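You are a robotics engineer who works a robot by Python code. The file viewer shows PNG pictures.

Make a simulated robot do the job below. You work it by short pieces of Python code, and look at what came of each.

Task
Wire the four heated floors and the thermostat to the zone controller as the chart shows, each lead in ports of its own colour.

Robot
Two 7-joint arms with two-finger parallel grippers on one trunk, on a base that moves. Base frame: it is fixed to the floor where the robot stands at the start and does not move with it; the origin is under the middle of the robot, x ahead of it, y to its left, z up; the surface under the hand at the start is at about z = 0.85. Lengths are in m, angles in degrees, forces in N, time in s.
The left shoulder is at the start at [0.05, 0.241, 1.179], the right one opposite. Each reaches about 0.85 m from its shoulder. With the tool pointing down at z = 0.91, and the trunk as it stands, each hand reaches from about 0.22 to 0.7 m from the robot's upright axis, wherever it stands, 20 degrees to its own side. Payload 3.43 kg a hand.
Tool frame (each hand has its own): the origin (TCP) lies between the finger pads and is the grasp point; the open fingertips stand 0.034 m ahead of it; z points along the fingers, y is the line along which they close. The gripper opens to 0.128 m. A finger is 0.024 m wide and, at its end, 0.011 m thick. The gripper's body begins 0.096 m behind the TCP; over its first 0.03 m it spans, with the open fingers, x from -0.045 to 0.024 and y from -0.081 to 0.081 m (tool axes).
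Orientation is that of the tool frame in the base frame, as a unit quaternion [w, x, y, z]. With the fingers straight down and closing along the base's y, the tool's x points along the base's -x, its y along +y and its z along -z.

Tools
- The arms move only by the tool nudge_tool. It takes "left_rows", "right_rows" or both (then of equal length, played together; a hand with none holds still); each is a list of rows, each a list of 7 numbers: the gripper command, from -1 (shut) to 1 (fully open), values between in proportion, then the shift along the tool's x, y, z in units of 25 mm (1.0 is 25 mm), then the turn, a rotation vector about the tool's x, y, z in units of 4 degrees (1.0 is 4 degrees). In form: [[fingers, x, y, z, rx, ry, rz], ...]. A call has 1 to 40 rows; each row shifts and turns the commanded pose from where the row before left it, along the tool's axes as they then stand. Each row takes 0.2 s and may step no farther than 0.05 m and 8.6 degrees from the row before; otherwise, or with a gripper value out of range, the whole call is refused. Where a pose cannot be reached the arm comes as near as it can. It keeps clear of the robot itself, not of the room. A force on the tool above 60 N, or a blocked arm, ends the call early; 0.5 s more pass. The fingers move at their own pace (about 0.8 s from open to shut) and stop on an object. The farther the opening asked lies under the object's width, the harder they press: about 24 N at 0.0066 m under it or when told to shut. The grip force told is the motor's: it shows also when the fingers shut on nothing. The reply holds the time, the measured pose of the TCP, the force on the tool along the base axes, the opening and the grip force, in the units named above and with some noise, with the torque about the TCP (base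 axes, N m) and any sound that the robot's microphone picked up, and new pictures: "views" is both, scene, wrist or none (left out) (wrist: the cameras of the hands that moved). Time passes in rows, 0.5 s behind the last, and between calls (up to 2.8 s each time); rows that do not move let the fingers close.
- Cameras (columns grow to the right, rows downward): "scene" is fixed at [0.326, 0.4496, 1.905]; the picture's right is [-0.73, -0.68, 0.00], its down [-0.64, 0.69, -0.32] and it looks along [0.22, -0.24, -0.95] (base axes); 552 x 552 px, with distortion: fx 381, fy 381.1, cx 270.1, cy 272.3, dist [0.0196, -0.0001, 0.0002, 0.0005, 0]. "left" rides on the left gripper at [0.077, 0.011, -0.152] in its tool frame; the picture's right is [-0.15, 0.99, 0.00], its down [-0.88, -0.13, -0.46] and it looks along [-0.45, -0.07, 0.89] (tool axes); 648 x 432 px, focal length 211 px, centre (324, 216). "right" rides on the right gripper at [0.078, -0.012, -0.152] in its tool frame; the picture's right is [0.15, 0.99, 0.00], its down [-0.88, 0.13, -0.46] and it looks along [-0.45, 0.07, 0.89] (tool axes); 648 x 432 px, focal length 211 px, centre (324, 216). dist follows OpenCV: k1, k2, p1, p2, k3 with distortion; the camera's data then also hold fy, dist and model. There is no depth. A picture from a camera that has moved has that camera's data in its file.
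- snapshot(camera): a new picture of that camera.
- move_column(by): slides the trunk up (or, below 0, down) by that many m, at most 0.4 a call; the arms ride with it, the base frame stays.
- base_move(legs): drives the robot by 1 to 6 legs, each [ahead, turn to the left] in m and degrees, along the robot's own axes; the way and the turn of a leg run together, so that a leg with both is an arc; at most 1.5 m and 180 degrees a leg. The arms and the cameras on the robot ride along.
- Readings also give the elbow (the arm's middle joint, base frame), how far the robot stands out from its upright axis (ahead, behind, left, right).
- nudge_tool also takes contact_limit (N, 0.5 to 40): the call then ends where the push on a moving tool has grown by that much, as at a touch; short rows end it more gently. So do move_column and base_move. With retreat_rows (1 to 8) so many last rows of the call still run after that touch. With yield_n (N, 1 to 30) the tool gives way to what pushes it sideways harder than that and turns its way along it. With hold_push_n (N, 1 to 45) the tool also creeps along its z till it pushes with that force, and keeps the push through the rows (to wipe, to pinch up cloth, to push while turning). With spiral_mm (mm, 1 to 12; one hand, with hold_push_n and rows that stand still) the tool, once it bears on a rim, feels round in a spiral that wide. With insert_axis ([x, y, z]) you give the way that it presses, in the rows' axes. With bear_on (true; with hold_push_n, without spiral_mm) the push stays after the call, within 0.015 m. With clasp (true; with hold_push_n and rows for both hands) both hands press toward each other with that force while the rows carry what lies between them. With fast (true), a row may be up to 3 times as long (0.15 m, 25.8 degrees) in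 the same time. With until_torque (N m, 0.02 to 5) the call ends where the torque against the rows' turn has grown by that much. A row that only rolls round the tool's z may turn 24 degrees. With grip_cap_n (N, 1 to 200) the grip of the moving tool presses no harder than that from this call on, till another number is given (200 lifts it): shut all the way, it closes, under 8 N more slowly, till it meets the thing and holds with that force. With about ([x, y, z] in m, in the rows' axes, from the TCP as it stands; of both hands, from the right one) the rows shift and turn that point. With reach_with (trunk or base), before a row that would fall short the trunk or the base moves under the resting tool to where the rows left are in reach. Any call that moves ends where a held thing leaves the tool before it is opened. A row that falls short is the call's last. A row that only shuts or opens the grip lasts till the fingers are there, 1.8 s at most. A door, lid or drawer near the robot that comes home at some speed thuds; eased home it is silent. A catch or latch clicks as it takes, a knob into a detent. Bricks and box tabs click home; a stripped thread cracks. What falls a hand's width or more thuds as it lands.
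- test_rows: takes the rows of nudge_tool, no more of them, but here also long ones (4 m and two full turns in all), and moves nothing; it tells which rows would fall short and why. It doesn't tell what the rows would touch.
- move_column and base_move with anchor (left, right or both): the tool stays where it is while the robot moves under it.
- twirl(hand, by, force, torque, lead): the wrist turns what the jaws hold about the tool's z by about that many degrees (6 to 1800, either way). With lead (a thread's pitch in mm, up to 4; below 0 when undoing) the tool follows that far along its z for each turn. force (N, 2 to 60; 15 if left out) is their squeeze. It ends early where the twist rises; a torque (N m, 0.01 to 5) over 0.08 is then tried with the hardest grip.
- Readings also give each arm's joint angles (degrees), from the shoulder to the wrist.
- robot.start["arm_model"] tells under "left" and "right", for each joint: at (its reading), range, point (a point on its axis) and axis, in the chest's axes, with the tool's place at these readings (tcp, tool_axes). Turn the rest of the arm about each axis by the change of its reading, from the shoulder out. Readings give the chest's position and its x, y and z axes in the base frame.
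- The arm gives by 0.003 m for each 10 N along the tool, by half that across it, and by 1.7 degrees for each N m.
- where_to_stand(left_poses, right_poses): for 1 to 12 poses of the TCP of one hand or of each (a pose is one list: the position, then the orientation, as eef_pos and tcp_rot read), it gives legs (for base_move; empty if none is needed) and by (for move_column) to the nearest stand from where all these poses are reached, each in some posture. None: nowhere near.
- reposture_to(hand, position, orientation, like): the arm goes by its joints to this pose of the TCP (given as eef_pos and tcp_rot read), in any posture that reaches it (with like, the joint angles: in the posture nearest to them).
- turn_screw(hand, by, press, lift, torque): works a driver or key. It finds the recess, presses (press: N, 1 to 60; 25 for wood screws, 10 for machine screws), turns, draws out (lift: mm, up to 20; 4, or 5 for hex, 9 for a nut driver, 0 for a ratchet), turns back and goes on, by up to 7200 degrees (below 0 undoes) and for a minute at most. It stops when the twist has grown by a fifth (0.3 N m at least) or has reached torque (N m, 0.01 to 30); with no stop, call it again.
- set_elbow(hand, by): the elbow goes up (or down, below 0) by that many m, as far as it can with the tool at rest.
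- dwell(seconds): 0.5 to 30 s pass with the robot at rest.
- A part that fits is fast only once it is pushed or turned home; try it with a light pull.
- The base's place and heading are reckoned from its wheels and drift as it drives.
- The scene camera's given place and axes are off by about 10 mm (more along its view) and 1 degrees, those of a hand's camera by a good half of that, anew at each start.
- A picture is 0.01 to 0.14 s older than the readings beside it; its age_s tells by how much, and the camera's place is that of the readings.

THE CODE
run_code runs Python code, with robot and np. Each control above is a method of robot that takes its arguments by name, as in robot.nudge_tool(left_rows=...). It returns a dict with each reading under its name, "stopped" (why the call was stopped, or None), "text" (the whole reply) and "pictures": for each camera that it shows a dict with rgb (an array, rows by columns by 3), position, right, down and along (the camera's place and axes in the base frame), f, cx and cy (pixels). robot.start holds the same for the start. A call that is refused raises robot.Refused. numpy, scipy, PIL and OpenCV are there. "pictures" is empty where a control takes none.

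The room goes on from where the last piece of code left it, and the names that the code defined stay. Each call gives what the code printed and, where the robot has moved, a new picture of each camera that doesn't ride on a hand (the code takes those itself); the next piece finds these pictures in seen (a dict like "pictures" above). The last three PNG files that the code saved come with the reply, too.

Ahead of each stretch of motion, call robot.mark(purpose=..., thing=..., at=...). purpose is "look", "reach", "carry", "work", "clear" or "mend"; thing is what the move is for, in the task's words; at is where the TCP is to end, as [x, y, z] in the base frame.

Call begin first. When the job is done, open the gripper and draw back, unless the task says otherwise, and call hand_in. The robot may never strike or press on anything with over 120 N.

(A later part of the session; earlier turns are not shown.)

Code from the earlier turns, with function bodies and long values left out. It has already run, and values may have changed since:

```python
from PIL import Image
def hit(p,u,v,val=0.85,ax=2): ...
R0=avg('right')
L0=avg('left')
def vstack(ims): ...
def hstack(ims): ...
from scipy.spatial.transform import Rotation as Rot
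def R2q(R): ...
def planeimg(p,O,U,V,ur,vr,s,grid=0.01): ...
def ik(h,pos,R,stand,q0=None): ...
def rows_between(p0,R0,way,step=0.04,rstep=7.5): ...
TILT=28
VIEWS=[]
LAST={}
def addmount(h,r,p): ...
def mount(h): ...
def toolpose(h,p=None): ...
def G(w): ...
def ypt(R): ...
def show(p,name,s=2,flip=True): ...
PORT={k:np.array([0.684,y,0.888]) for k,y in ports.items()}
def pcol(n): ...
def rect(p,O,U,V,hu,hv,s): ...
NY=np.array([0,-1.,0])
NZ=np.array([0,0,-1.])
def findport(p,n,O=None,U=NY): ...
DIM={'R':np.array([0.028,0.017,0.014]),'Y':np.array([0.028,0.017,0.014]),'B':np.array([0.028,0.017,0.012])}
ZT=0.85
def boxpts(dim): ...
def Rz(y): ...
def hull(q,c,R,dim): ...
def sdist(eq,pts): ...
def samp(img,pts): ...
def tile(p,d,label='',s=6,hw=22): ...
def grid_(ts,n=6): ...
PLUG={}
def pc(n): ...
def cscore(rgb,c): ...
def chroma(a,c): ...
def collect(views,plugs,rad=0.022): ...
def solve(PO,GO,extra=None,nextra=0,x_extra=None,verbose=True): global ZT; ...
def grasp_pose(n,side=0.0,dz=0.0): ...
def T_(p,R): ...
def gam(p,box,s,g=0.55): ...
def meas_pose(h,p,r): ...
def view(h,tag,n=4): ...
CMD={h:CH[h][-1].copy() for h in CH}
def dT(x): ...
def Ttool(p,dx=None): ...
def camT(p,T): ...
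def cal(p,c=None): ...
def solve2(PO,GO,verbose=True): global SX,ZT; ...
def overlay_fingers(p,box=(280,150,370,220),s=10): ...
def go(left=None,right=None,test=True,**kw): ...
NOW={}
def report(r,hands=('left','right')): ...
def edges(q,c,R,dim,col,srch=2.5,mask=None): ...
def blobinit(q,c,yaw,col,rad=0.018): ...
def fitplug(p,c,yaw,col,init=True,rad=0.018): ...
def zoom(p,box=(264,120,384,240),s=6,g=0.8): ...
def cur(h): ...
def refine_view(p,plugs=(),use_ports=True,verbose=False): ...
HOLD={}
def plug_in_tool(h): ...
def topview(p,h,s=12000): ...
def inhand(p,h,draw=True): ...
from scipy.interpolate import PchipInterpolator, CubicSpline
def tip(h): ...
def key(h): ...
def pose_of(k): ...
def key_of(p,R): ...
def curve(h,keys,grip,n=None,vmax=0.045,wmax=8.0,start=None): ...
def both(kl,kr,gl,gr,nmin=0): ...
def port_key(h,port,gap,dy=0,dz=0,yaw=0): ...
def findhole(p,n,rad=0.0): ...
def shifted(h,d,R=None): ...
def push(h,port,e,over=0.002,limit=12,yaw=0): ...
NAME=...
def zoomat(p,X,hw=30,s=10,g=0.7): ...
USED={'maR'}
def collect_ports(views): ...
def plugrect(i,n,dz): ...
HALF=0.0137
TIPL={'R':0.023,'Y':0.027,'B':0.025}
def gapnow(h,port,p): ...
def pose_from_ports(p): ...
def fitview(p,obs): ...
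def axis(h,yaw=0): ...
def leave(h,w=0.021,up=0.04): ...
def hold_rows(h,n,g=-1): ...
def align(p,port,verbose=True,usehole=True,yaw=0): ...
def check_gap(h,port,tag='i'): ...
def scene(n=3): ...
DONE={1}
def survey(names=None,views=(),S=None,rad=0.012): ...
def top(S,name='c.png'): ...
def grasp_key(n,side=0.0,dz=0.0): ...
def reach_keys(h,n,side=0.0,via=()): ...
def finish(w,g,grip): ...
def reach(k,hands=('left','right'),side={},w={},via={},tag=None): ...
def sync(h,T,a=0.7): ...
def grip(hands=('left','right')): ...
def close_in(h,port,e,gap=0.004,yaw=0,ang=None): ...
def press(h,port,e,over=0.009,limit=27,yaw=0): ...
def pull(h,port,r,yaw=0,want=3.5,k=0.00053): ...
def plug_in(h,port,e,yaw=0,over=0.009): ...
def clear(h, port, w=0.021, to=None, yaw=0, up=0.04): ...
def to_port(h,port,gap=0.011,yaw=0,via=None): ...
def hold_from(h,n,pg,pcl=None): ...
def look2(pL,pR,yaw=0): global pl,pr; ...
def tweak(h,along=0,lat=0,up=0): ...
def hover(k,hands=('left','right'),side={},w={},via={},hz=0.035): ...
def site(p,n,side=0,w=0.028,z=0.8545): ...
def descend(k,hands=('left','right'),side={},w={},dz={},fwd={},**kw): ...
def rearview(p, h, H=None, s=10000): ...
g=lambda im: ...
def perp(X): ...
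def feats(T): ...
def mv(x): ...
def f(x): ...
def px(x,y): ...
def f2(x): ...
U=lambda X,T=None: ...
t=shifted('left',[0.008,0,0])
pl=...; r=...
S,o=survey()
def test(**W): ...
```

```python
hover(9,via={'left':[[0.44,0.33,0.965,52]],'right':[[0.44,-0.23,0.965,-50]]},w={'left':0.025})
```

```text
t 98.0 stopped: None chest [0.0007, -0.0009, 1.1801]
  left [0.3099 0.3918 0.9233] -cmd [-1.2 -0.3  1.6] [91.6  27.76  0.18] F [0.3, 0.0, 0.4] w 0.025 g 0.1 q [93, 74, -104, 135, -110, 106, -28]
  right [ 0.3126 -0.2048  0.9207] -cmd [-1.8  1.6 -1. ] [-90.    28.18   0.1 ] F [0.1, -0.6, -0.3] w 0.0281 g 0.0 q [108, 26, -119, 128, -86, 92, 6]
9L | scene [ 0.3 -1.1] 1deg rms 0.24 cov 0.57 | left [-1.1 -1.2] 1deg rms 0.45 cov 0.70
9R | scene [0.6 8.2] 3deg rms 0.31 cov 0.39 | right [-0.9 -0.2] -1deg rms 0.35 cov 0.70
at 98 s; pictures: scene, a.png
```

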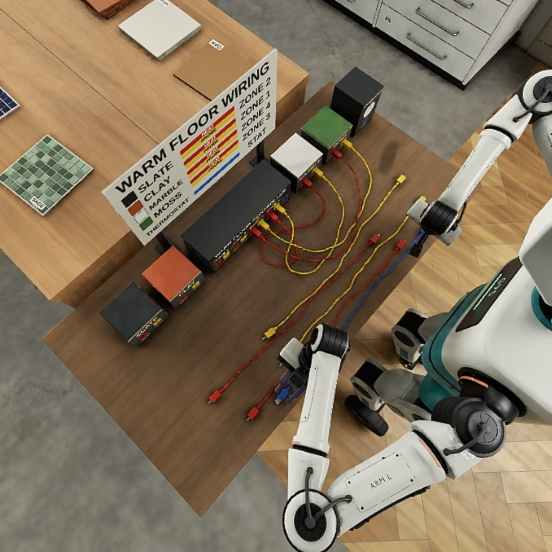

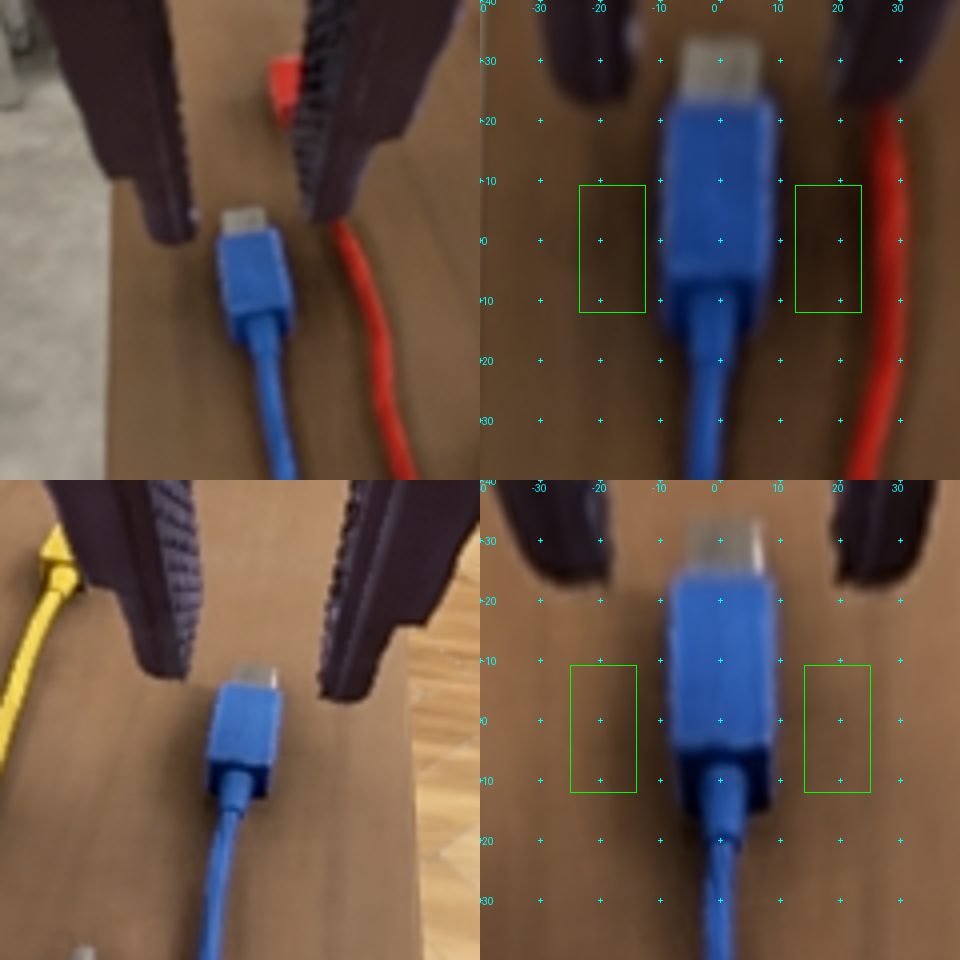

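```python
DIM['B']=DIM['R'].copy(); DIM['Y']=np.array([0.0265,0.0168,0.0132])
PLUG['9L']['xy']+=[-0.0008,-0.0003]; PLUG['9R']['xy']+=[-0.0007,0]; PLUG['9L']['yaw']=90.5
descend(9,w={'left':0.025},contact_limit=6)
a=Image.open('a.png').copy()
if not LAST['r']['stopped']:
    grip(); vstack([a,Image.open('a.png')]).save('a.png')
```

```text
t 100.0 stopped: None chest [0.0008, -0.0009, 1.1801]
  left [0.3104 0.3915 0.8868] -cmd [ 0.5 -0.2  0.1] [90.57 28.19 -0.27] F [0.4, 0.0, 0.0] w 0.025 g 0.1 q [88, 72, -108, 134, -117, 102, -26]
  right [ 0.3141 -0.206   0.8877] -cmd [0.4 0.4 1. ] [-89.58  28.11  -0.2 ] F [-0.6, 0.5, 0.3] w 0.0281 g 0.0 q [104, 25, -122, 126, -91, 89, 7]
left 9L seen-model (array([-0.1,  0.1,  0. ]), 0.42, 0.67) in tool [-2.69  0.83 33.14] tilt 28.2
right 9R seen-model (array([-0.2,  1.1,  0. ]), 0.22, 0.6) in tool [-1.6  -0.   33.22] tilt 28.1
t 100.7 stopped: None chest [0.0008, -0.0009, 1.1801]
  left [0.3104 0.3916 0.8867] -cmd [ 0.5 -0.2  0. ] [90.58 28.19 -0.27] F [0.1, 0.4, 0.5] w 0.0151 g 23.7 q [88, 72, -108, 134, -117, 102, -26]
  right [ 0.314  -0.206   0.8877] -cmd [0.4 0.4 0.9] [-89.58  28.11  -0.21] F [-1.0, 0.4, 0.7] w 0.0151 g 24.1 q [104, 25, -122, 126, -91, 89, 7]
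at 101 s; pictures: scene, a.png
```

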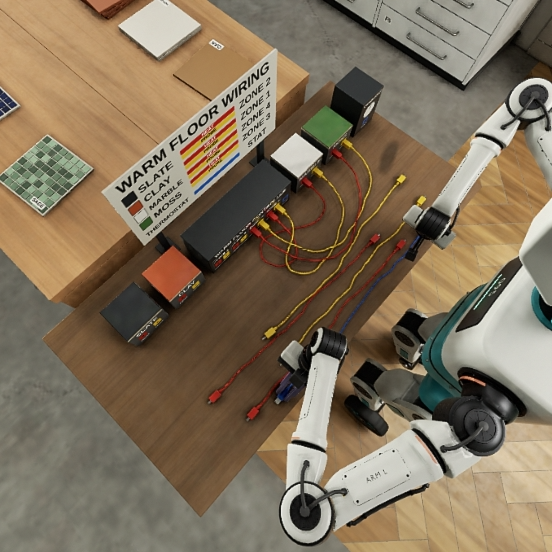

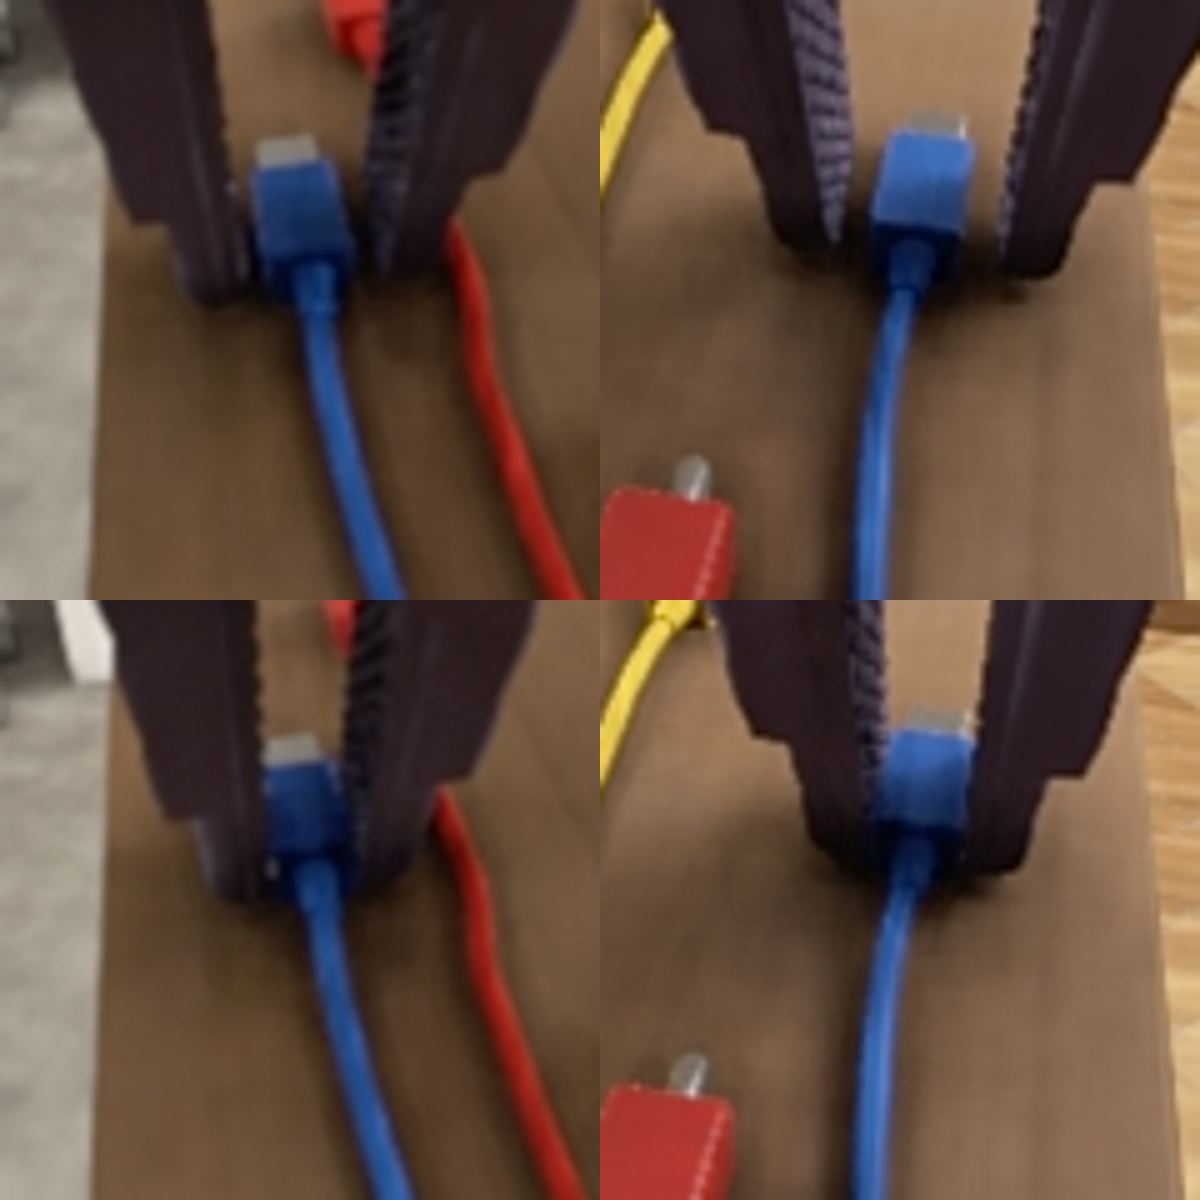

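```python
def pair(KL,KR,g=-1,vmax=0.045,wmax=8.0,first=1.0):
    Ks={h:np.array([key(h)]+[np.r_[k,TILT] if len(k)==4 else np.array(k,float) for k in K]) for h,K in (('left',KL),('right',KR))}
    d=np.max([np.maximum(np.linalg.norm(np.diff(K[:,:3],axis=0),axis=1)/vmax,np.abs(np.diff(K[:,3],axis=0))/wmax) for K in Ks.values()],0)+0.2; d[0]+=first*0.5
    s=np.r_[0,np.cumsum(d)]; fs={h:PchipInterpolator(s/s[-1],K,axis=0) for h,K in Ks.items()}
    for m in range(3,41):
        u=np.arange(m+1)/m; u=0.55*u+0.45*(3*u*u-2*u**3); Ps={h:[pose_of(k) for k in f(u)] for h,f in fs.items()}
        if all(np.linalg.norm(P[i+1][0]-P[i][0])<vmax+0.003 and np.degrees(Rot.from_matrix(P[i][1].T@P[i+1][1]).magnitude())<wmax+0.4 for P in Ps.values() for i in range(m)): break
    print('rows',m,'plug spacing',np.linalg.norm(fs['left'](u)[:,:3]-fs['right'](u)[:,:3],axis=1).round(3))
    return {h:[(*P[i],g,1) for i in range(1,m+1)] for h,P in Ps.items()}
kl=port_key('left','stat',0.012); kr=port_key('right','th',0.012)
robot.mark(purpose='carry',thing='blue lead to controller STAT and thermostat STAT',at=pose_of(kl)[0].round(3).tolist())
w=pair([[0.311,0.385,0.882,89],[0.345,0.315,1.0,72],[0.47,0.205,1.015,48],[0.585,0.05,0.965,13],kl+[-0.014,0.003,0.022,1,0],kl],
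       [[0.315,-0.217,0.882,-88],[0.355,-0.25,1.0,-70],[0.485,-0.33,1.015,-46],[0.595,-0.38,0.95,-12],kr+[-0.012,0,0.016,-1,0],kr])
go(**w)
eL,eR=look2('stat','th')
```

```text
rows 19 plug spacing [0.63  0.619 0.607 0.595 0.585 0.576 0.568 0.559 0.554 0.548 0.536 0.517 0.494 0.47  0.446 0.426 0.405 0.389 0.384 0.382]
t 105.0 stopped: None chest [0.0007, -0.0009, 1.1799]
  left [ 0.6246 -0.007   0.9185] -cmd [ 0.7  0.8 -0.9] [ 0.22 27.87 -0.16] F [0.4, -0.7, 0.5] w 0.0151 g 24.2 q [94, 4, -108, 68, -106, 64, -108]
  right [ 0.625  -0.3892  0.9192] -cmd [ 0.2  0.8 -0.2] [-0.03 27.96  0.01] F [-0.1, -0.8, 0.7] w 0.0151 g 24.4 q [101, 55, -117, 81, -95, 49, -150]
left stat seen ['z1R', 'z1Y', 'z2R', 'z2Y'] hole off [ 0.   -1.32  0.12] dx [ 0.18 -0.93  0.73  0.68  0.15 -0.15] 
  pin-hole mm [-11.42  -0.06  -1.86] yaw,pitch,roll [ 0.21  0.33 -0.2 ]
right th seen [] hole off [ 0.   -0.62  0.49] dx [ 0.34  0.56  0.16 -0.13  0.11 -0.08] 
  pin-hole mm [-12.22   1.39  -0.65] yaw,pitch,roll [-0.02  0.14  0.02]
at 105 s; pictures: scene, a.png, b.png, c.png
```

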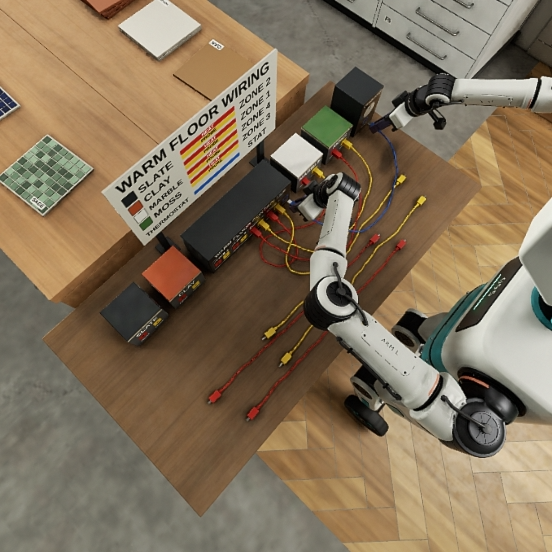

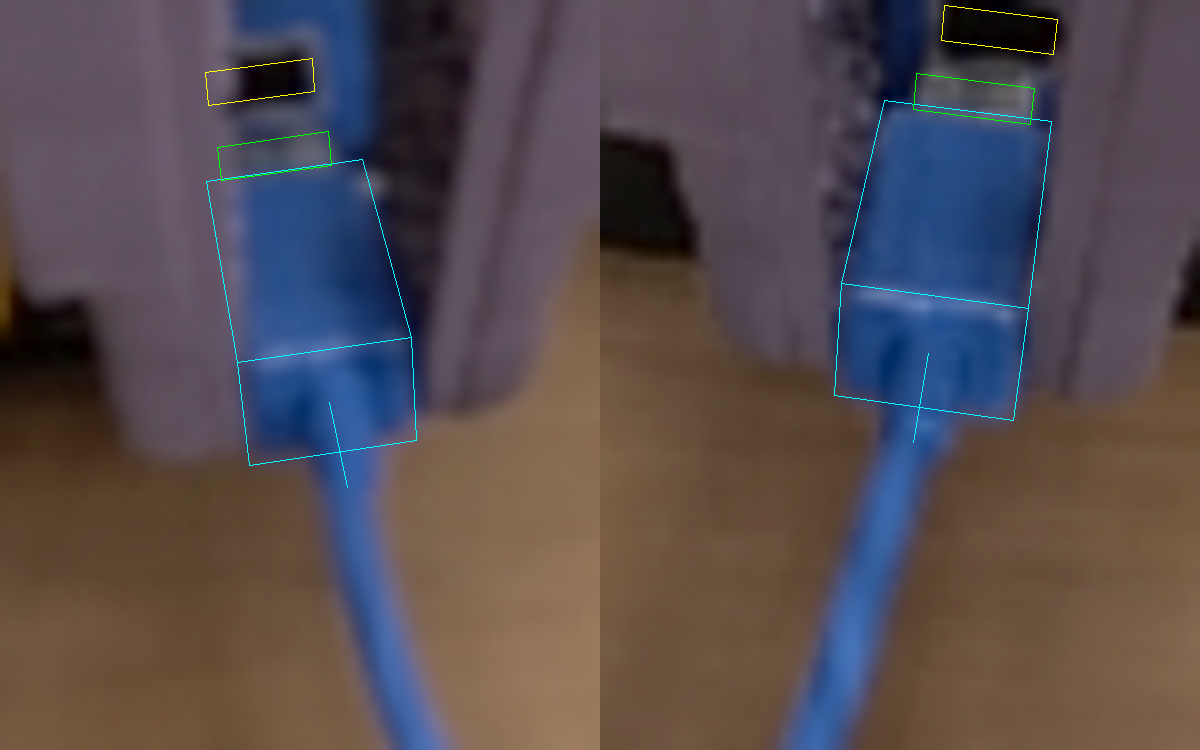

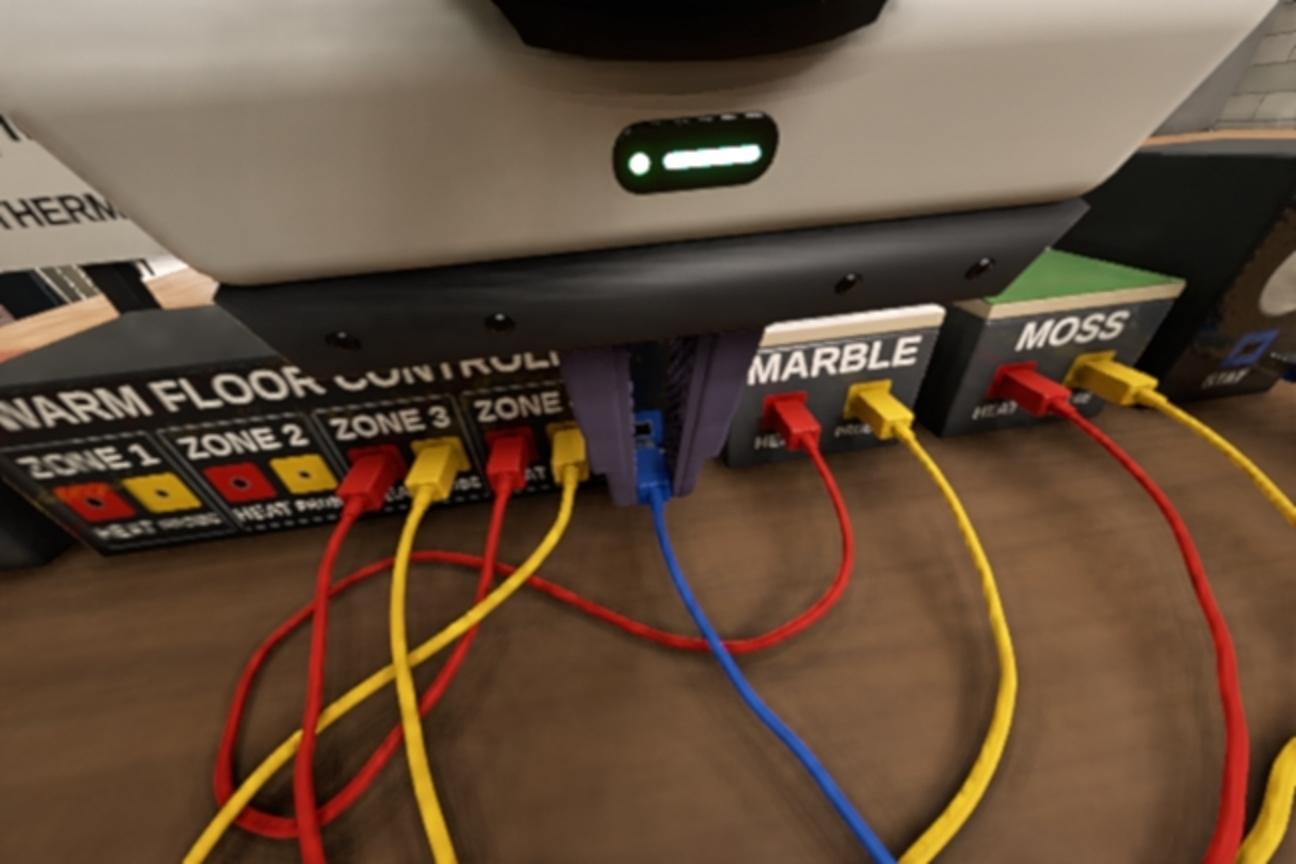

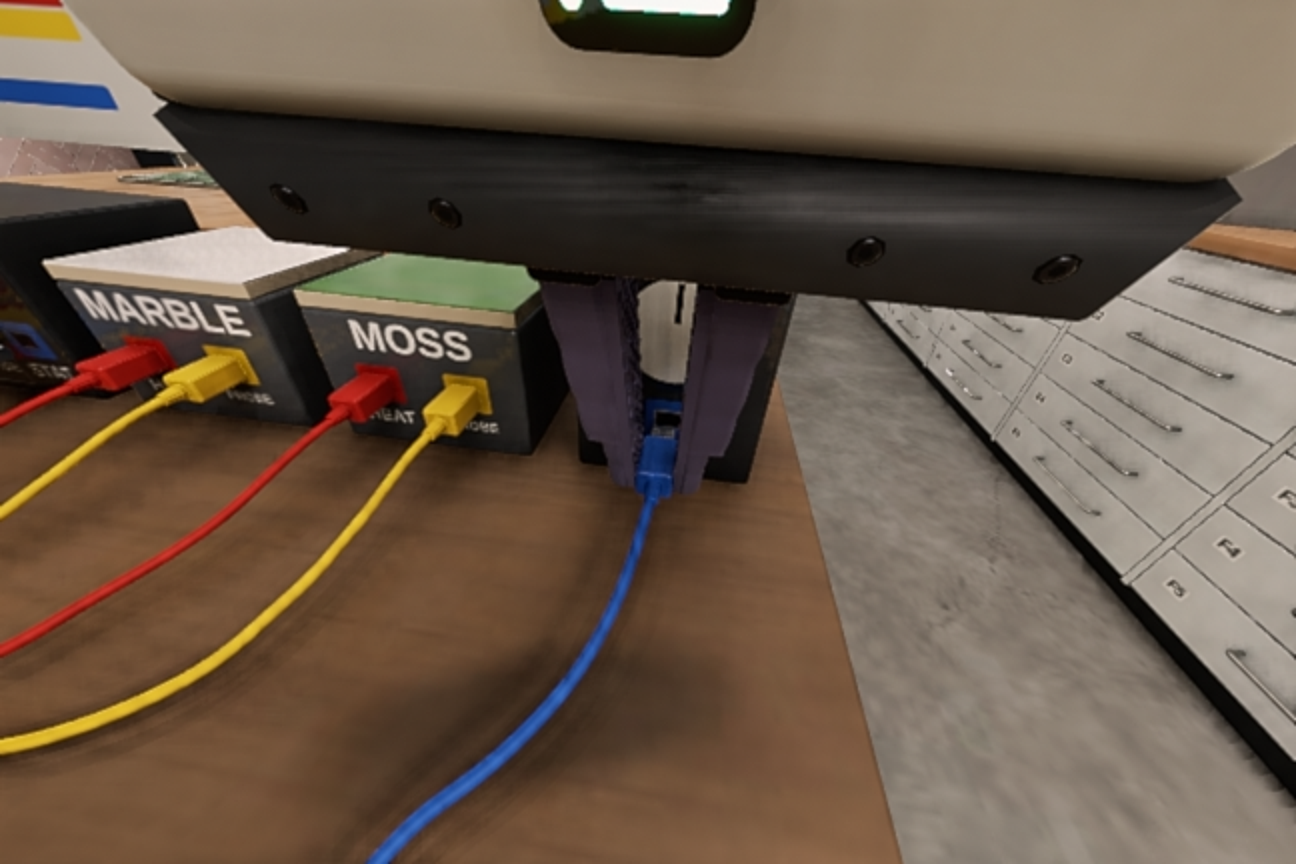

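```python
tweak('left',0.2,0,0.5); TIPL['B']=0.0257
eL,_,I=align(pl,'stat',usehole=False)
def feed(h,port,e,depth=0.006,limit=10,yaw=0):
    p,R=cur(h); F=Rz(yaw); el=F.T@e; p1=p+F@np.array([-el[0]-0.003,-el[1],-el[2]]); p2=p1+F[:,0]*(0.003+depth)
    HOLD[h]['home']=home=p1+F[:,0]*(0.003+TIPL[HOLD[h]['col']]-HALF)
    robot.mark(purpose='work',thing=f'press the plug home in {NAME[port]}',at=home.round(3).tolist())
    r=go(**{h:[(p1,R,-1,2),(p2,R,-1,3)]},contact_limit=limit)
    if r['stopped']: CMD[h][:3,:3]=R
    return check_gap(h,port)
g0,pl=feed('left','stat',eL); 
hstack([zoom(pl),planeimg(cal(VIEWS[5]),PORT['stat'],NY,NZ,(-0.016,0.016),(-0.016,0.016),16000,grid=0.005)]).save('a.png')
```

```text
left stat seen ['z1R', 'z1Y', 'z2R', 'z2Y'] hole off [ 0.   -1.32  0.12] dx [ 0.19 -0.93  0.73  0.68  0.15 -0.15] 
  pin-hole mm [-10.51  -0.06  -1.36] yaw,pitch,roll [ 0.21  0.33 -0.2 ]
t 106.3 stopped: None chest [0.0003, -0.001, 1.1799]
  left [ 0.6389 -0.0079  0.9195] -cmd [-1.5 -0.2 -1.2] [ 0.32 27.88  0.22] F [-4.2, 1.2, 0.2] w 0.0151 g 24.0 q [94, 2, -108, 62, -105, 64, -112]
  plug face - port mm [-8.42 -0.17  0.1 ]
at 106 s; pictures: scene, a.png
```

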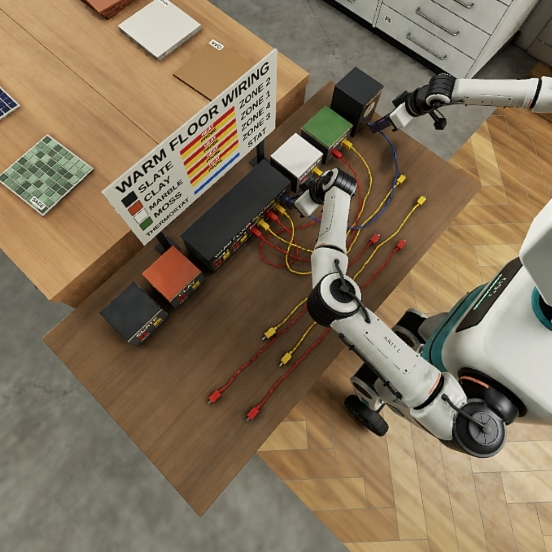

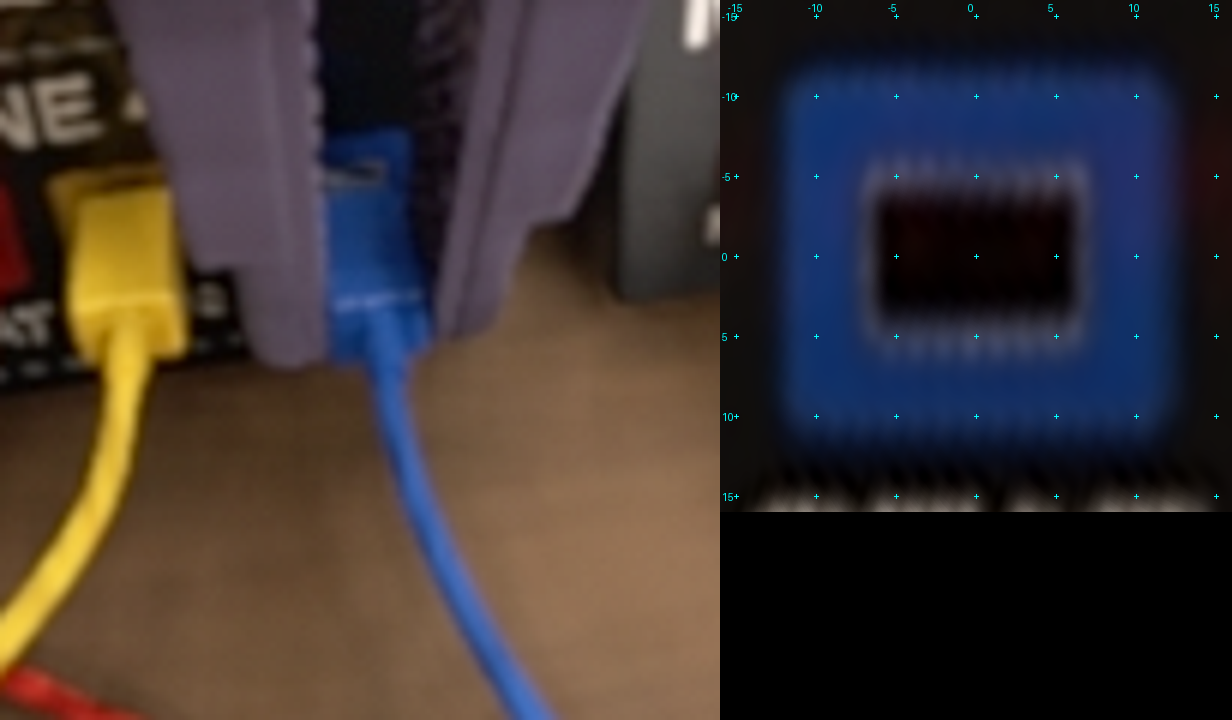

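```python
def drive_home(h,port,over=0.009,yaw=0):
    p,R=cur(h); F=Rz(yaw); t=p+F[:,0]*((HOLD[h]['home']-p)@F[:,0]+over)
    r=go(**{h:[(t,R,-1,4),(t,R,-1,1)]},contact_limit=22); g0,_=check_gap(h,port)
    if r['stopped'] or not('snap' in r['text'] or 'click' in r['text']): print('NO SNAP or stopped: look first'); return False
    r=pull(h,port,r,yaw); g1,p=check_gap(h,port); USED.add(port)
    return abs((g1-g0)@F[:,0])<0.0007 and np.array(r[h+'_mean force'])@F[:,0]>1.2
ok=drive_home('left','stat'); print(ok); zoom(VIEWS[-1]).save('a.png')
```

```text
t 107.4 stopped: None chest [-0.0024, 0.0004, 1.1802]
  >> heard: snap
  left [ 0.6484 -0.0075  0.9208] -cmd [-6.9  0.2  0. ] [ 0.26 27.25  0.33] F [-15.9, 2.7, 2.2] w 0.0151 g 24.4 q [93, 0, -107, 57, -103, 64, -116]
  plug face - port mm [ 0.84 -0.21  0.41]
t 108.7 stopped: None chest [0.0009, -0.0016, 1.1794]
  left [ 0.649  -0.0077  0.9194] -cmd [ 3.9 -0.  -1.4] [ 0.26 28.36  0.09] F [2.7, -0.6, -0.1] w 0.0151 g 23.7 q [93, 1, -107, 60, -105, 63, -113]
  mean force [2.67, -0.48, -0.23]
  plug face - port mm [ 1.28  0.07 -0.01]
True
at 109 s; pictures: scene, a.png
```

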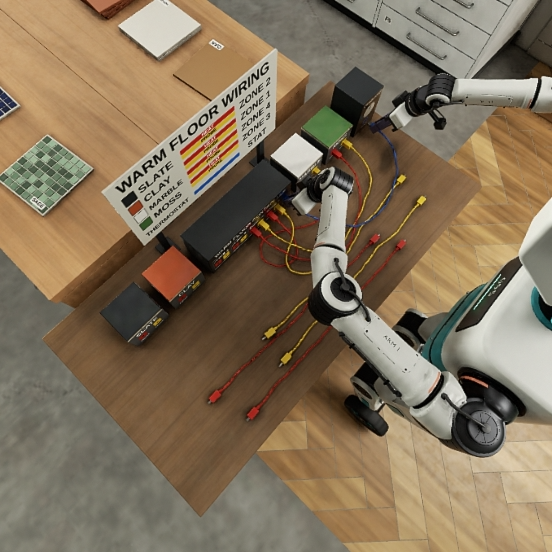

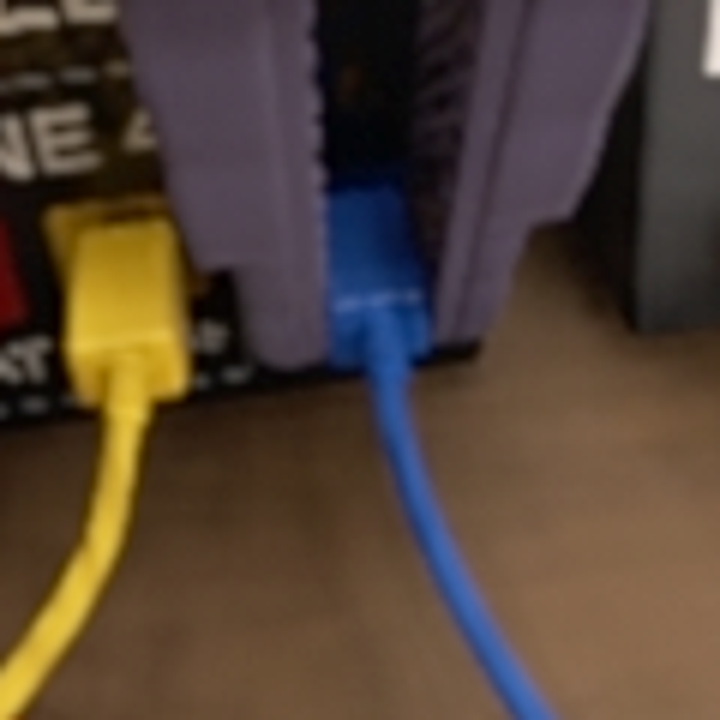

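```python
clear('left','stat',to=[-0.045,0.09,0.035,12])
for i in (21,35,36,40,46,62):
    d=findport(VIEWS[i],'th'); print(i,None if d is None else (d['off'].round(2),d['hoff'].round(2),d['size'].round(1)))
pr=view('right','p'); eR,_,I=align(pr,'th',usehole=False)
hstack([I,planeimg(cal(pr),PORT['th'],NY,NZ,(-0.016,0.016),(-0.016,0.016),20000,grid=0.005)]).save('a.png')
```

```text
t 110.8 stopped: None chest [0.0005, -0.0017, 1.1794]
  left [0.5838 0.08   0.9906] -cmd [ 1.4  1.  -0.4] [11.92 27.74 -0.01] F [-0.2, 0.4, 0.2] w 0.0281 g 0.0 q [105, 19, -106, 89, -104, 75, -95]
21 (array([ 0.1 , -1.46]), array([0.34, 0.24]), array([25.1, 22.7]))
35 (array([-0.47, -0.41]), array([0.3 , 0.21]), array([24.2, 22.3]))
36 (array([-0.6 , -0.32]), array([0.37, 0.14]), array([24.4, 22.2]))
40 (array([-0.51, -0.69]), array([0.34, 0.37]), array([25.1, 23. ]))
46 (array([-0.18, -0.6 ]), array([0.15, 0.37]), array([24.3, 22.3]))
62 (array([-0.28, -0.43]), array([0.18, 0.21]), array([24.1, 22.2]))
right th seen [] hole off [ 0.   -0.83 -0.46] dx [0. 0. 0. 0. 0. 0.] 
  pin-hole mm [-11.74   0.57  -0.86] yaw,pitch,roll [-0.13  0.2   0.03]
at 111 s; pictures: scene, a.png
```

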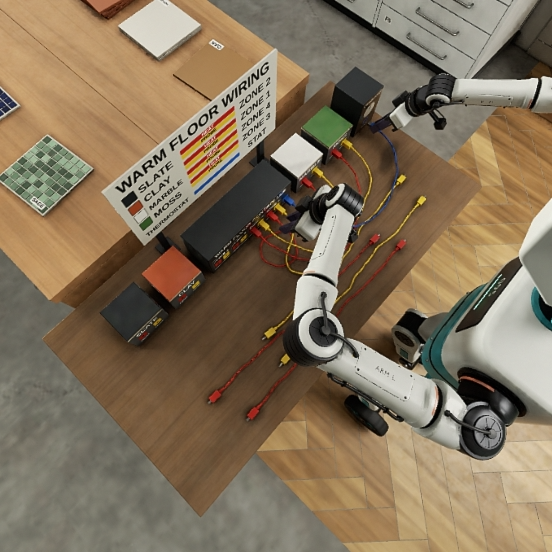

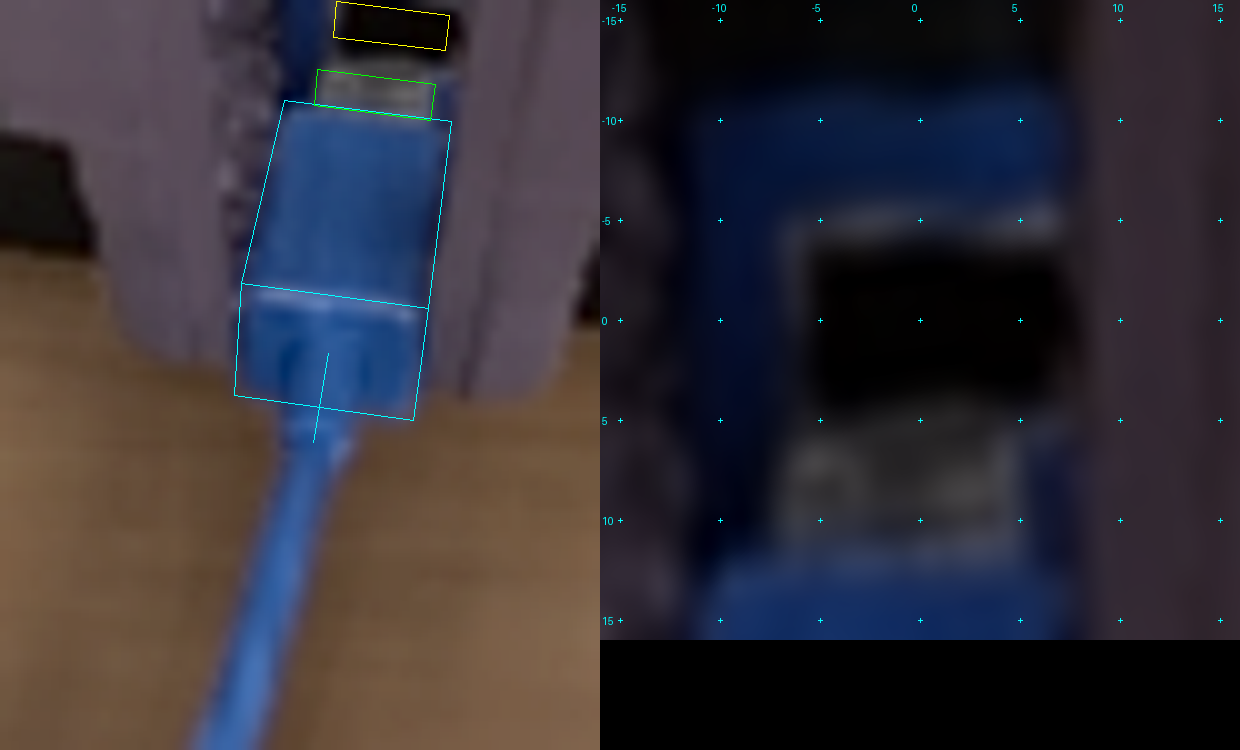

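```python
eR=np.array([-0.0120,0.0013,-0.0006])
ok=plug_in('right','th',eR); print(ok); zoom(VIEWS[-1]).save('a.png')
DONE.add(9); S,o=survey(); top(S)
```

```text
t 112.8 stopped: None chest [-0.0021, 0.0001, 1.1797]
  >> heard: snap
  right [ 0.6499 -0.3908  0.9201] -cmd [-7.8  0.5  0.1] [ 0.07 27.    0.11] F [-19.4, 1.7, 4.8] w 0.0151 g 23.5 q [98, 50, -114, 71, -90, 50, -156]
  plug face - port mm [ 1.16 -0.66  0.13]
t 114.3 stopped: None chest [0.0013, 0.0, 1.1805]
  right [ 0.6489 -0.3902  0.9191] -cmd [ 3.3  1.1 -0.9] [ 0.04 28.55 -0.02] F [5.8, 0.6, -2.6] w 0.0151 g 23.8 q [100, 51, -117, 74, -91, 47, -154]
  mean force [5.62, 0.14, -3.07]
  plug face - port mm [ 0.89 -0.16 -0.1 ]
True
5L | scene [-1.6 -0.9] -6deg rms 0.26 cov 0.68
5R | scene [-0.1 -1.1] 0deg rms 0.27 cov 0.64
6L | scene [-0.5 -0.5] 0deg rms 0.25 cov 0.70
6R | scene [0.3 0.4] 1deg rms 0.37 cov 0.66
7L | scene [0.  0.3] 1deg rms 0.22 cov 0.67
7R | scene [ 0.  -0.4] -2deg rms 0.25 cov 0.69
8L | scene [ 0.  -0.1] 0deg rms 0.32 cov 0.70
8R | scene [-0.   0.2] 1deg rms 0.28 cov 0.69
at 114 s; pictures: scene, a.png, c.png
```

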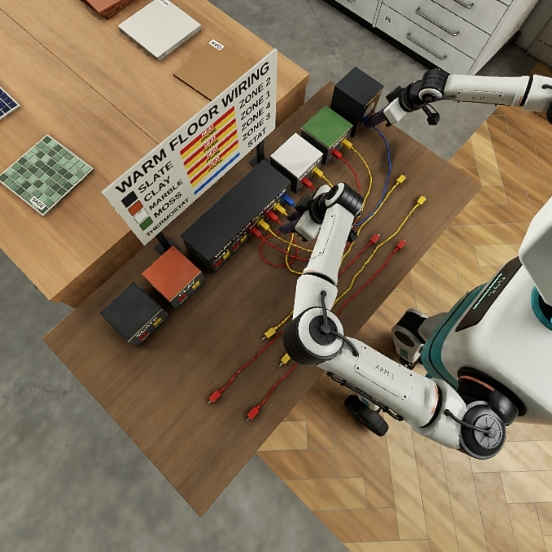

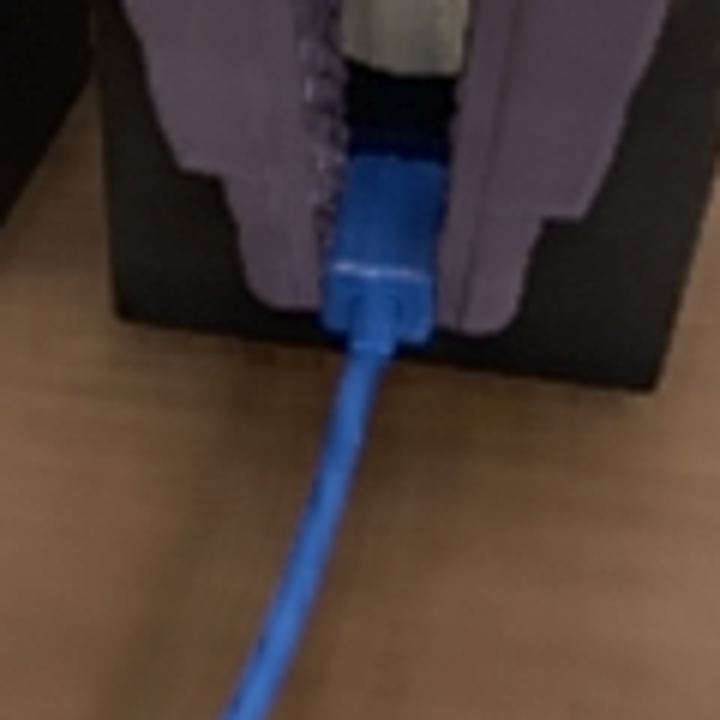

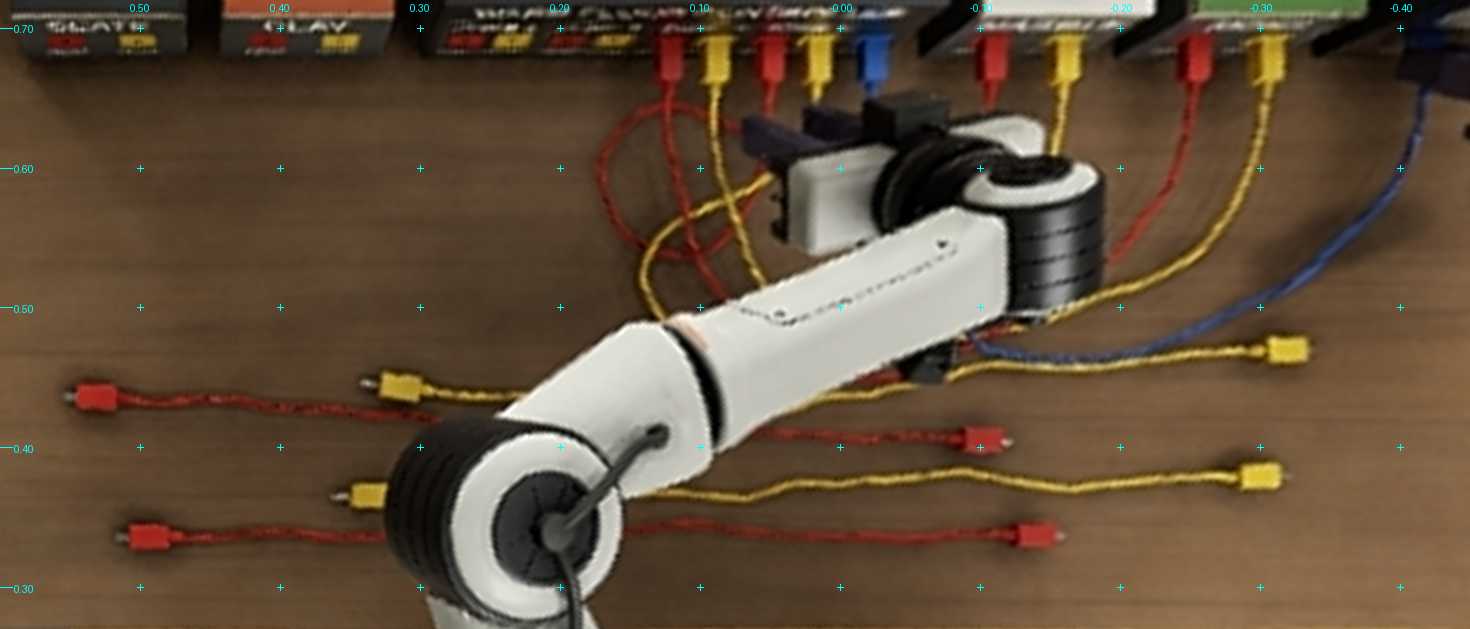

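```python
clear('right','th',to=[-0.075,0.03,0.05,-12])
def standT(b): return T_(np.array([b[0],b[1],0]),Rz(b[2]))
def rel(b,p,R): T=np.linalg.inv(standT(b))@T_(p,R); return T[:3,3],T[:3,:3]
def pk(port,dx=0): return np.array([PORT[port][0]-0.015+dx,PORT[port][1],0.891,0,TILT])
def trial(b,lead,pL,pR,waitL=0,waitR=0):
    out={}
    for h,port in (('left',pL),('right',pR)):
        gk=grasp_key(f'{lead}{h[0].upper()}'); k0=key(h); k0w=k0.copy(); k0w[:3]=standT(b)[:3,:3]@k0[:3]+standT(b)[:3,3]; k0w[3]+=b[2]
        ks=[(k0w+gk)/2+[0,0,0.05,0,0],gk+[0,0,0.05,0,0],gk,gk+[0,0,0.06,0,0],(gk+pk(port))/2+[0,0,0.1,0,0],pk(port,-0.03),pk(port,0.009)]
        rows=rows_between(*cur(h),[(*rel(b,*pose_of(k)),0,2) for k in ks])
        out[h]=rows
    return {h:robot.test_rows(**{h+'_rows':r})['text'] for h,r in out.items()}
for b in [(0.02,0.17,5),(0.03,0.14,10),(0.0,0.2,5)]:
    print(b)
    for lead,pL,pR in ((5,'slY','z2Y'),(6,'slR','z2R'),(7,'clY','z1Y'),(8,'clR','z1R')):
        print(' ',lead,{h:t[:230] for h,t in trial(b,lead,pL,pR).items()})
mk=lambda k:[*map(float,pose_of(k)[0]),*map(float,R2q(pose_of(k)[1]))]
print(robot.where_to_stand(left_poses=[mk(pk('slR',0.009)),mk(pk('clY',0.009))]+[mk(grasp_key(f'{i}L')) for i in(5,6,7,8)],right_poses=[mk(pk('z1R',0.009)),mk(pk('z2Y',0.009))]+[mk(grasp_key(f'{i}R')) for i in(5,6,7,8)])['text'])
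```

```text
t 116.0 stopped: None chest [-0.0002, -0.0001, 1.1819]
  right [ 0.5547 -0.3587  1.0068] -cmd [ 0.8 -0.7  1.4] [-11.75  28.39   0.06] F [0.6, 0.7, -0.3] w 0.028 g 0.1 q [116, 62, -118, 104, -103, 66, -123]
(0.02, 0.17, 5)
  5 {'left': 'every row is in reach', 'right': 'every row is in reach'}
  6 {'left': 'every row is in reach', 'right': 'right hand would fall short: row 12, 13, 14 (row 12: the arm would meet the other arm; short by 0.042 m and 11.0 degrees; the last pose is in reach with the trunk moved by -0.1 m; with reach_with the robot looks for a place from w'}
  7 {'left': 'every row is in reach', 'right': 'right hand would fall short: row 12, 13, 14 (row 12: the arm would meet the other arm; short by 0.069 m and 11.0 degrees; the last pose is in reach with the trunk moved by -0.2 m; with reach_with the robot looks for a place from w'}
  8 {'left': 'every row is in reach', 'right': 'right hand would fall short: row 11, 12, 13, 14 (row 11: the arm would meet the other arm; short by 0.016 m and 3.0 degrees; the last pose is in reach with the trunk moved by -0.25 m; with reach_with the robot looks for a place fr'}
(0.03, 0.14, 10)
  5 {'left': 'every row is in reach', 'right': 'every row is in reach'}
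  6 {'left': 'every row is in reach', 'right': 'right hand would fall short: row 12, 13, 14 (row 12: the arm would meet the other arm; short by 0.021 m and 5.0 degrees; the last pose is in reach with the trunk moved by -0.05 m; with reach_with the robot looks for a place from w'}
  7 {'left': 'every row is in reach', 'right': 'right hand would fall short: row 12, 13, 14 (row 12: the arm would meet the other arm; short by 0.054 m and 9.0 degrees; the last pose is in reach with the trunk moved by -0.1 m; with reach_with the robot looks for a place from wh'}
  8 {'left': 'every row is in reach', 'right': 'right hand would fall short: row 12, 13, 14 (row 12: the arm would meet the other arm; short by 0.122 m and 22.0 degrees; the last pose is in reach with the trunk moved by -0.25 m; with reach_with the robot looks for a place from '}
(0.0, 0.2, 5)
  5 {'left': 'every row is in reach', 'right': 'every row is in reach'}
  6 {'left': 'every row is in reach', 'right': 'every row is in reach'}
  7 {'left': 'every row is in reach', 'right': 'right hand would fall short: row 12, 13, 14 (row 12: the arm would meet the other arm; short by 0.054 m and 9.0 degrees; the last pose is in reach with the trunk moved by -0.1 m; with reach_with the robot looks for a place from wh'}
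  8 {'left': 'every row is in reach', 'right': 'right hand would fall short: row 12, 13, 14 (row 12: the arm would meet the other arm; short by 0.095 m and 17.0 degrees; the last pose is in reach with the trunk moved by -0.1 m; with reach_with the robot looks for a place from w'}
legs: [[0.0, 76.0], [0.3092, 0.0], [0.0, -76.0]]
by: -0.1
at 116 s; pictures: scene
```

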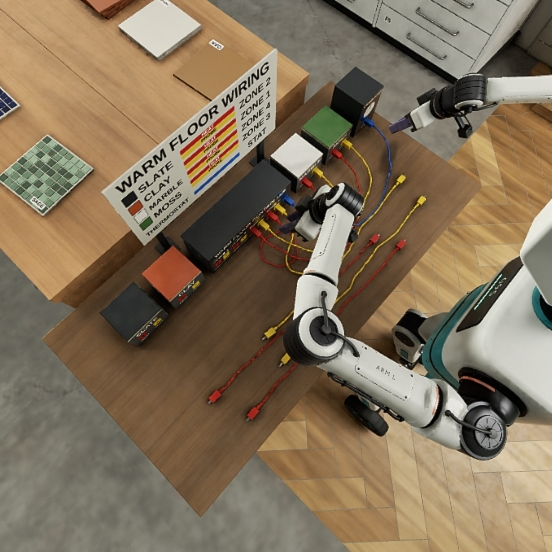

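```python
def trial2(b,lead,pL,pR):
    out={}; sh=PORT[pL][1]-PORT[pR][1]<0.22
    for h,port in (('left',pL),('right',pR)):
        gk=grasp_key(f'{lead}{h[0].upper()}'); k0=key(h); k0w=k0.copy(); k0w[:3]=standT(b)[:3,:3]@k0[:3]+standT(b)[:3,3]; k0w[3]+=b[2]
        ks=[(k0w+gk)/2+[0,0,0.05,0,0],gk+[0,0,0.05,0,0],gk,gk+[0,0,0.13,-15 if h=='left' else 15,0],(gk+pk(port))/2+[0,0,0.13,0,0]]
        if not sh: ks+=[pk(port,-0.03),pk(port,0.009),pk(port,0.009),pk(port,0.009)]
        elif h=='left': ks+=[pk(port,-0.03),pk(port,0.009),pk(port,-0.06)+[0,0.12,0.08,10,0],pk(port,-0.06)+[0,0.12,0.08,10,0]]
        else: ks+=[pk(port,-0.04)+[0,-0.10,0.05,0,0]]*3+[pk(port,0.009)]
        out[h+'_rows']=rows_between(*cur(h),[(*rel(b,*pose_of(k)),0,3) for k in ks])
    return robot.test_rows(**out)['text']
for b in [(0.0,0.2,0),(0.02,0.2,3),(0.02,0.23,0),(0.0,0.23,3),(0.02,0.17,5)]:
    print(b)
    for lead,pL,pR in ((5,'slY','z2Y'),(6,'slR','z2R'),(7,'clY','z1Y'),(8,'clR','z1R')): print(' ',lead,trial2(b,lead,pL,pR)[:260])
    for h,n in (('left','slR'),('right','z1R')):
        q,e=ik(h,*pose_of(pk(n,0.009)),(*b,1.18),[92,30,-108,70,-105,60,-125]); print('   ',h,n,q.round(0),round(e,1))
# table legs and the robot's front, from the first hand pictures
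for p,uv in ((L0,(412,120)),(R0,(443,144)),(R0,(255,114)),(L0,(230,150))): print('leg foot',hit(cal(p),*uv,val=0))
print('table edge',hit(cal(R0),250,113,0.85),hit(cal(L0),400,143,0.85),hit(cal(L0),577,118,0.85))
```

```text
(0.0, 0.2, 0)
  5 every row is in reach
  6 every row is in reach
  7 every row is in reach
  8 every row is in reach
    left slR [  93.   48. -105.   74.  -99.   54. -148.] 0.0
    right z1R [  90.  -14. -104.   38. -103.   65. -121.] 0.0
(0.02, 0.2, 3)
  5 every row is in reach
  6 every row is in reach
  7 every row is in reach
  8 every row is in reach
    left slR [  94.   46. -106.   77. -100.   54. -147.] 0.0
    right z1R [  92.   -5. -105.   54. -106.   67. -111.] 0.0
(0.02, 0.23, 0)
  5 every row is in reach
  6 every row is in reach
  7 every row is in reach
  8 every row is in reach
    left slR [  95.   49. -107.   83. -103.   55. -140.] 0.0
    right z1R [  92.   -4. -105.   56. -106.   66. -113.] 0.0
(0.0, 0.23, 3)
  5 every row is in reach
  6 every row is in reach
  7 every row is in reach
  8 every row is in reach
    left slR [  93.   40. -105.   72. -100.   54. -145.] 0.0
    right z1R [  92.   -2. -105.   54. -105.   65. -115.] 0.0
(0.02, 0.17, 5)
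  5 every row is in reach
  6 every row is in reach
  7 every row is in reach
  8 every row is in reach
    left slR [  92.   45. -104.   72.  -97.   53. -154.] 0.0
    right z1R [  91.   -8. -105.   50. -105.   67. -111.] 0.0
leg foot [0.3077 0.694  0.    ]
leg foot [0.3159 0.6988 0.    ]
leg foot [ 0.3138 -0.4237  0.    ]
leg foot [ 0.3097 -0.4231  0.    ]
table edge [ 0.2587 -0.1952  0.85  ] [0.2651 0.362  0.85  ] [0.2704 0.7409 0.85  ]
at 116 s; pictures: scene
```

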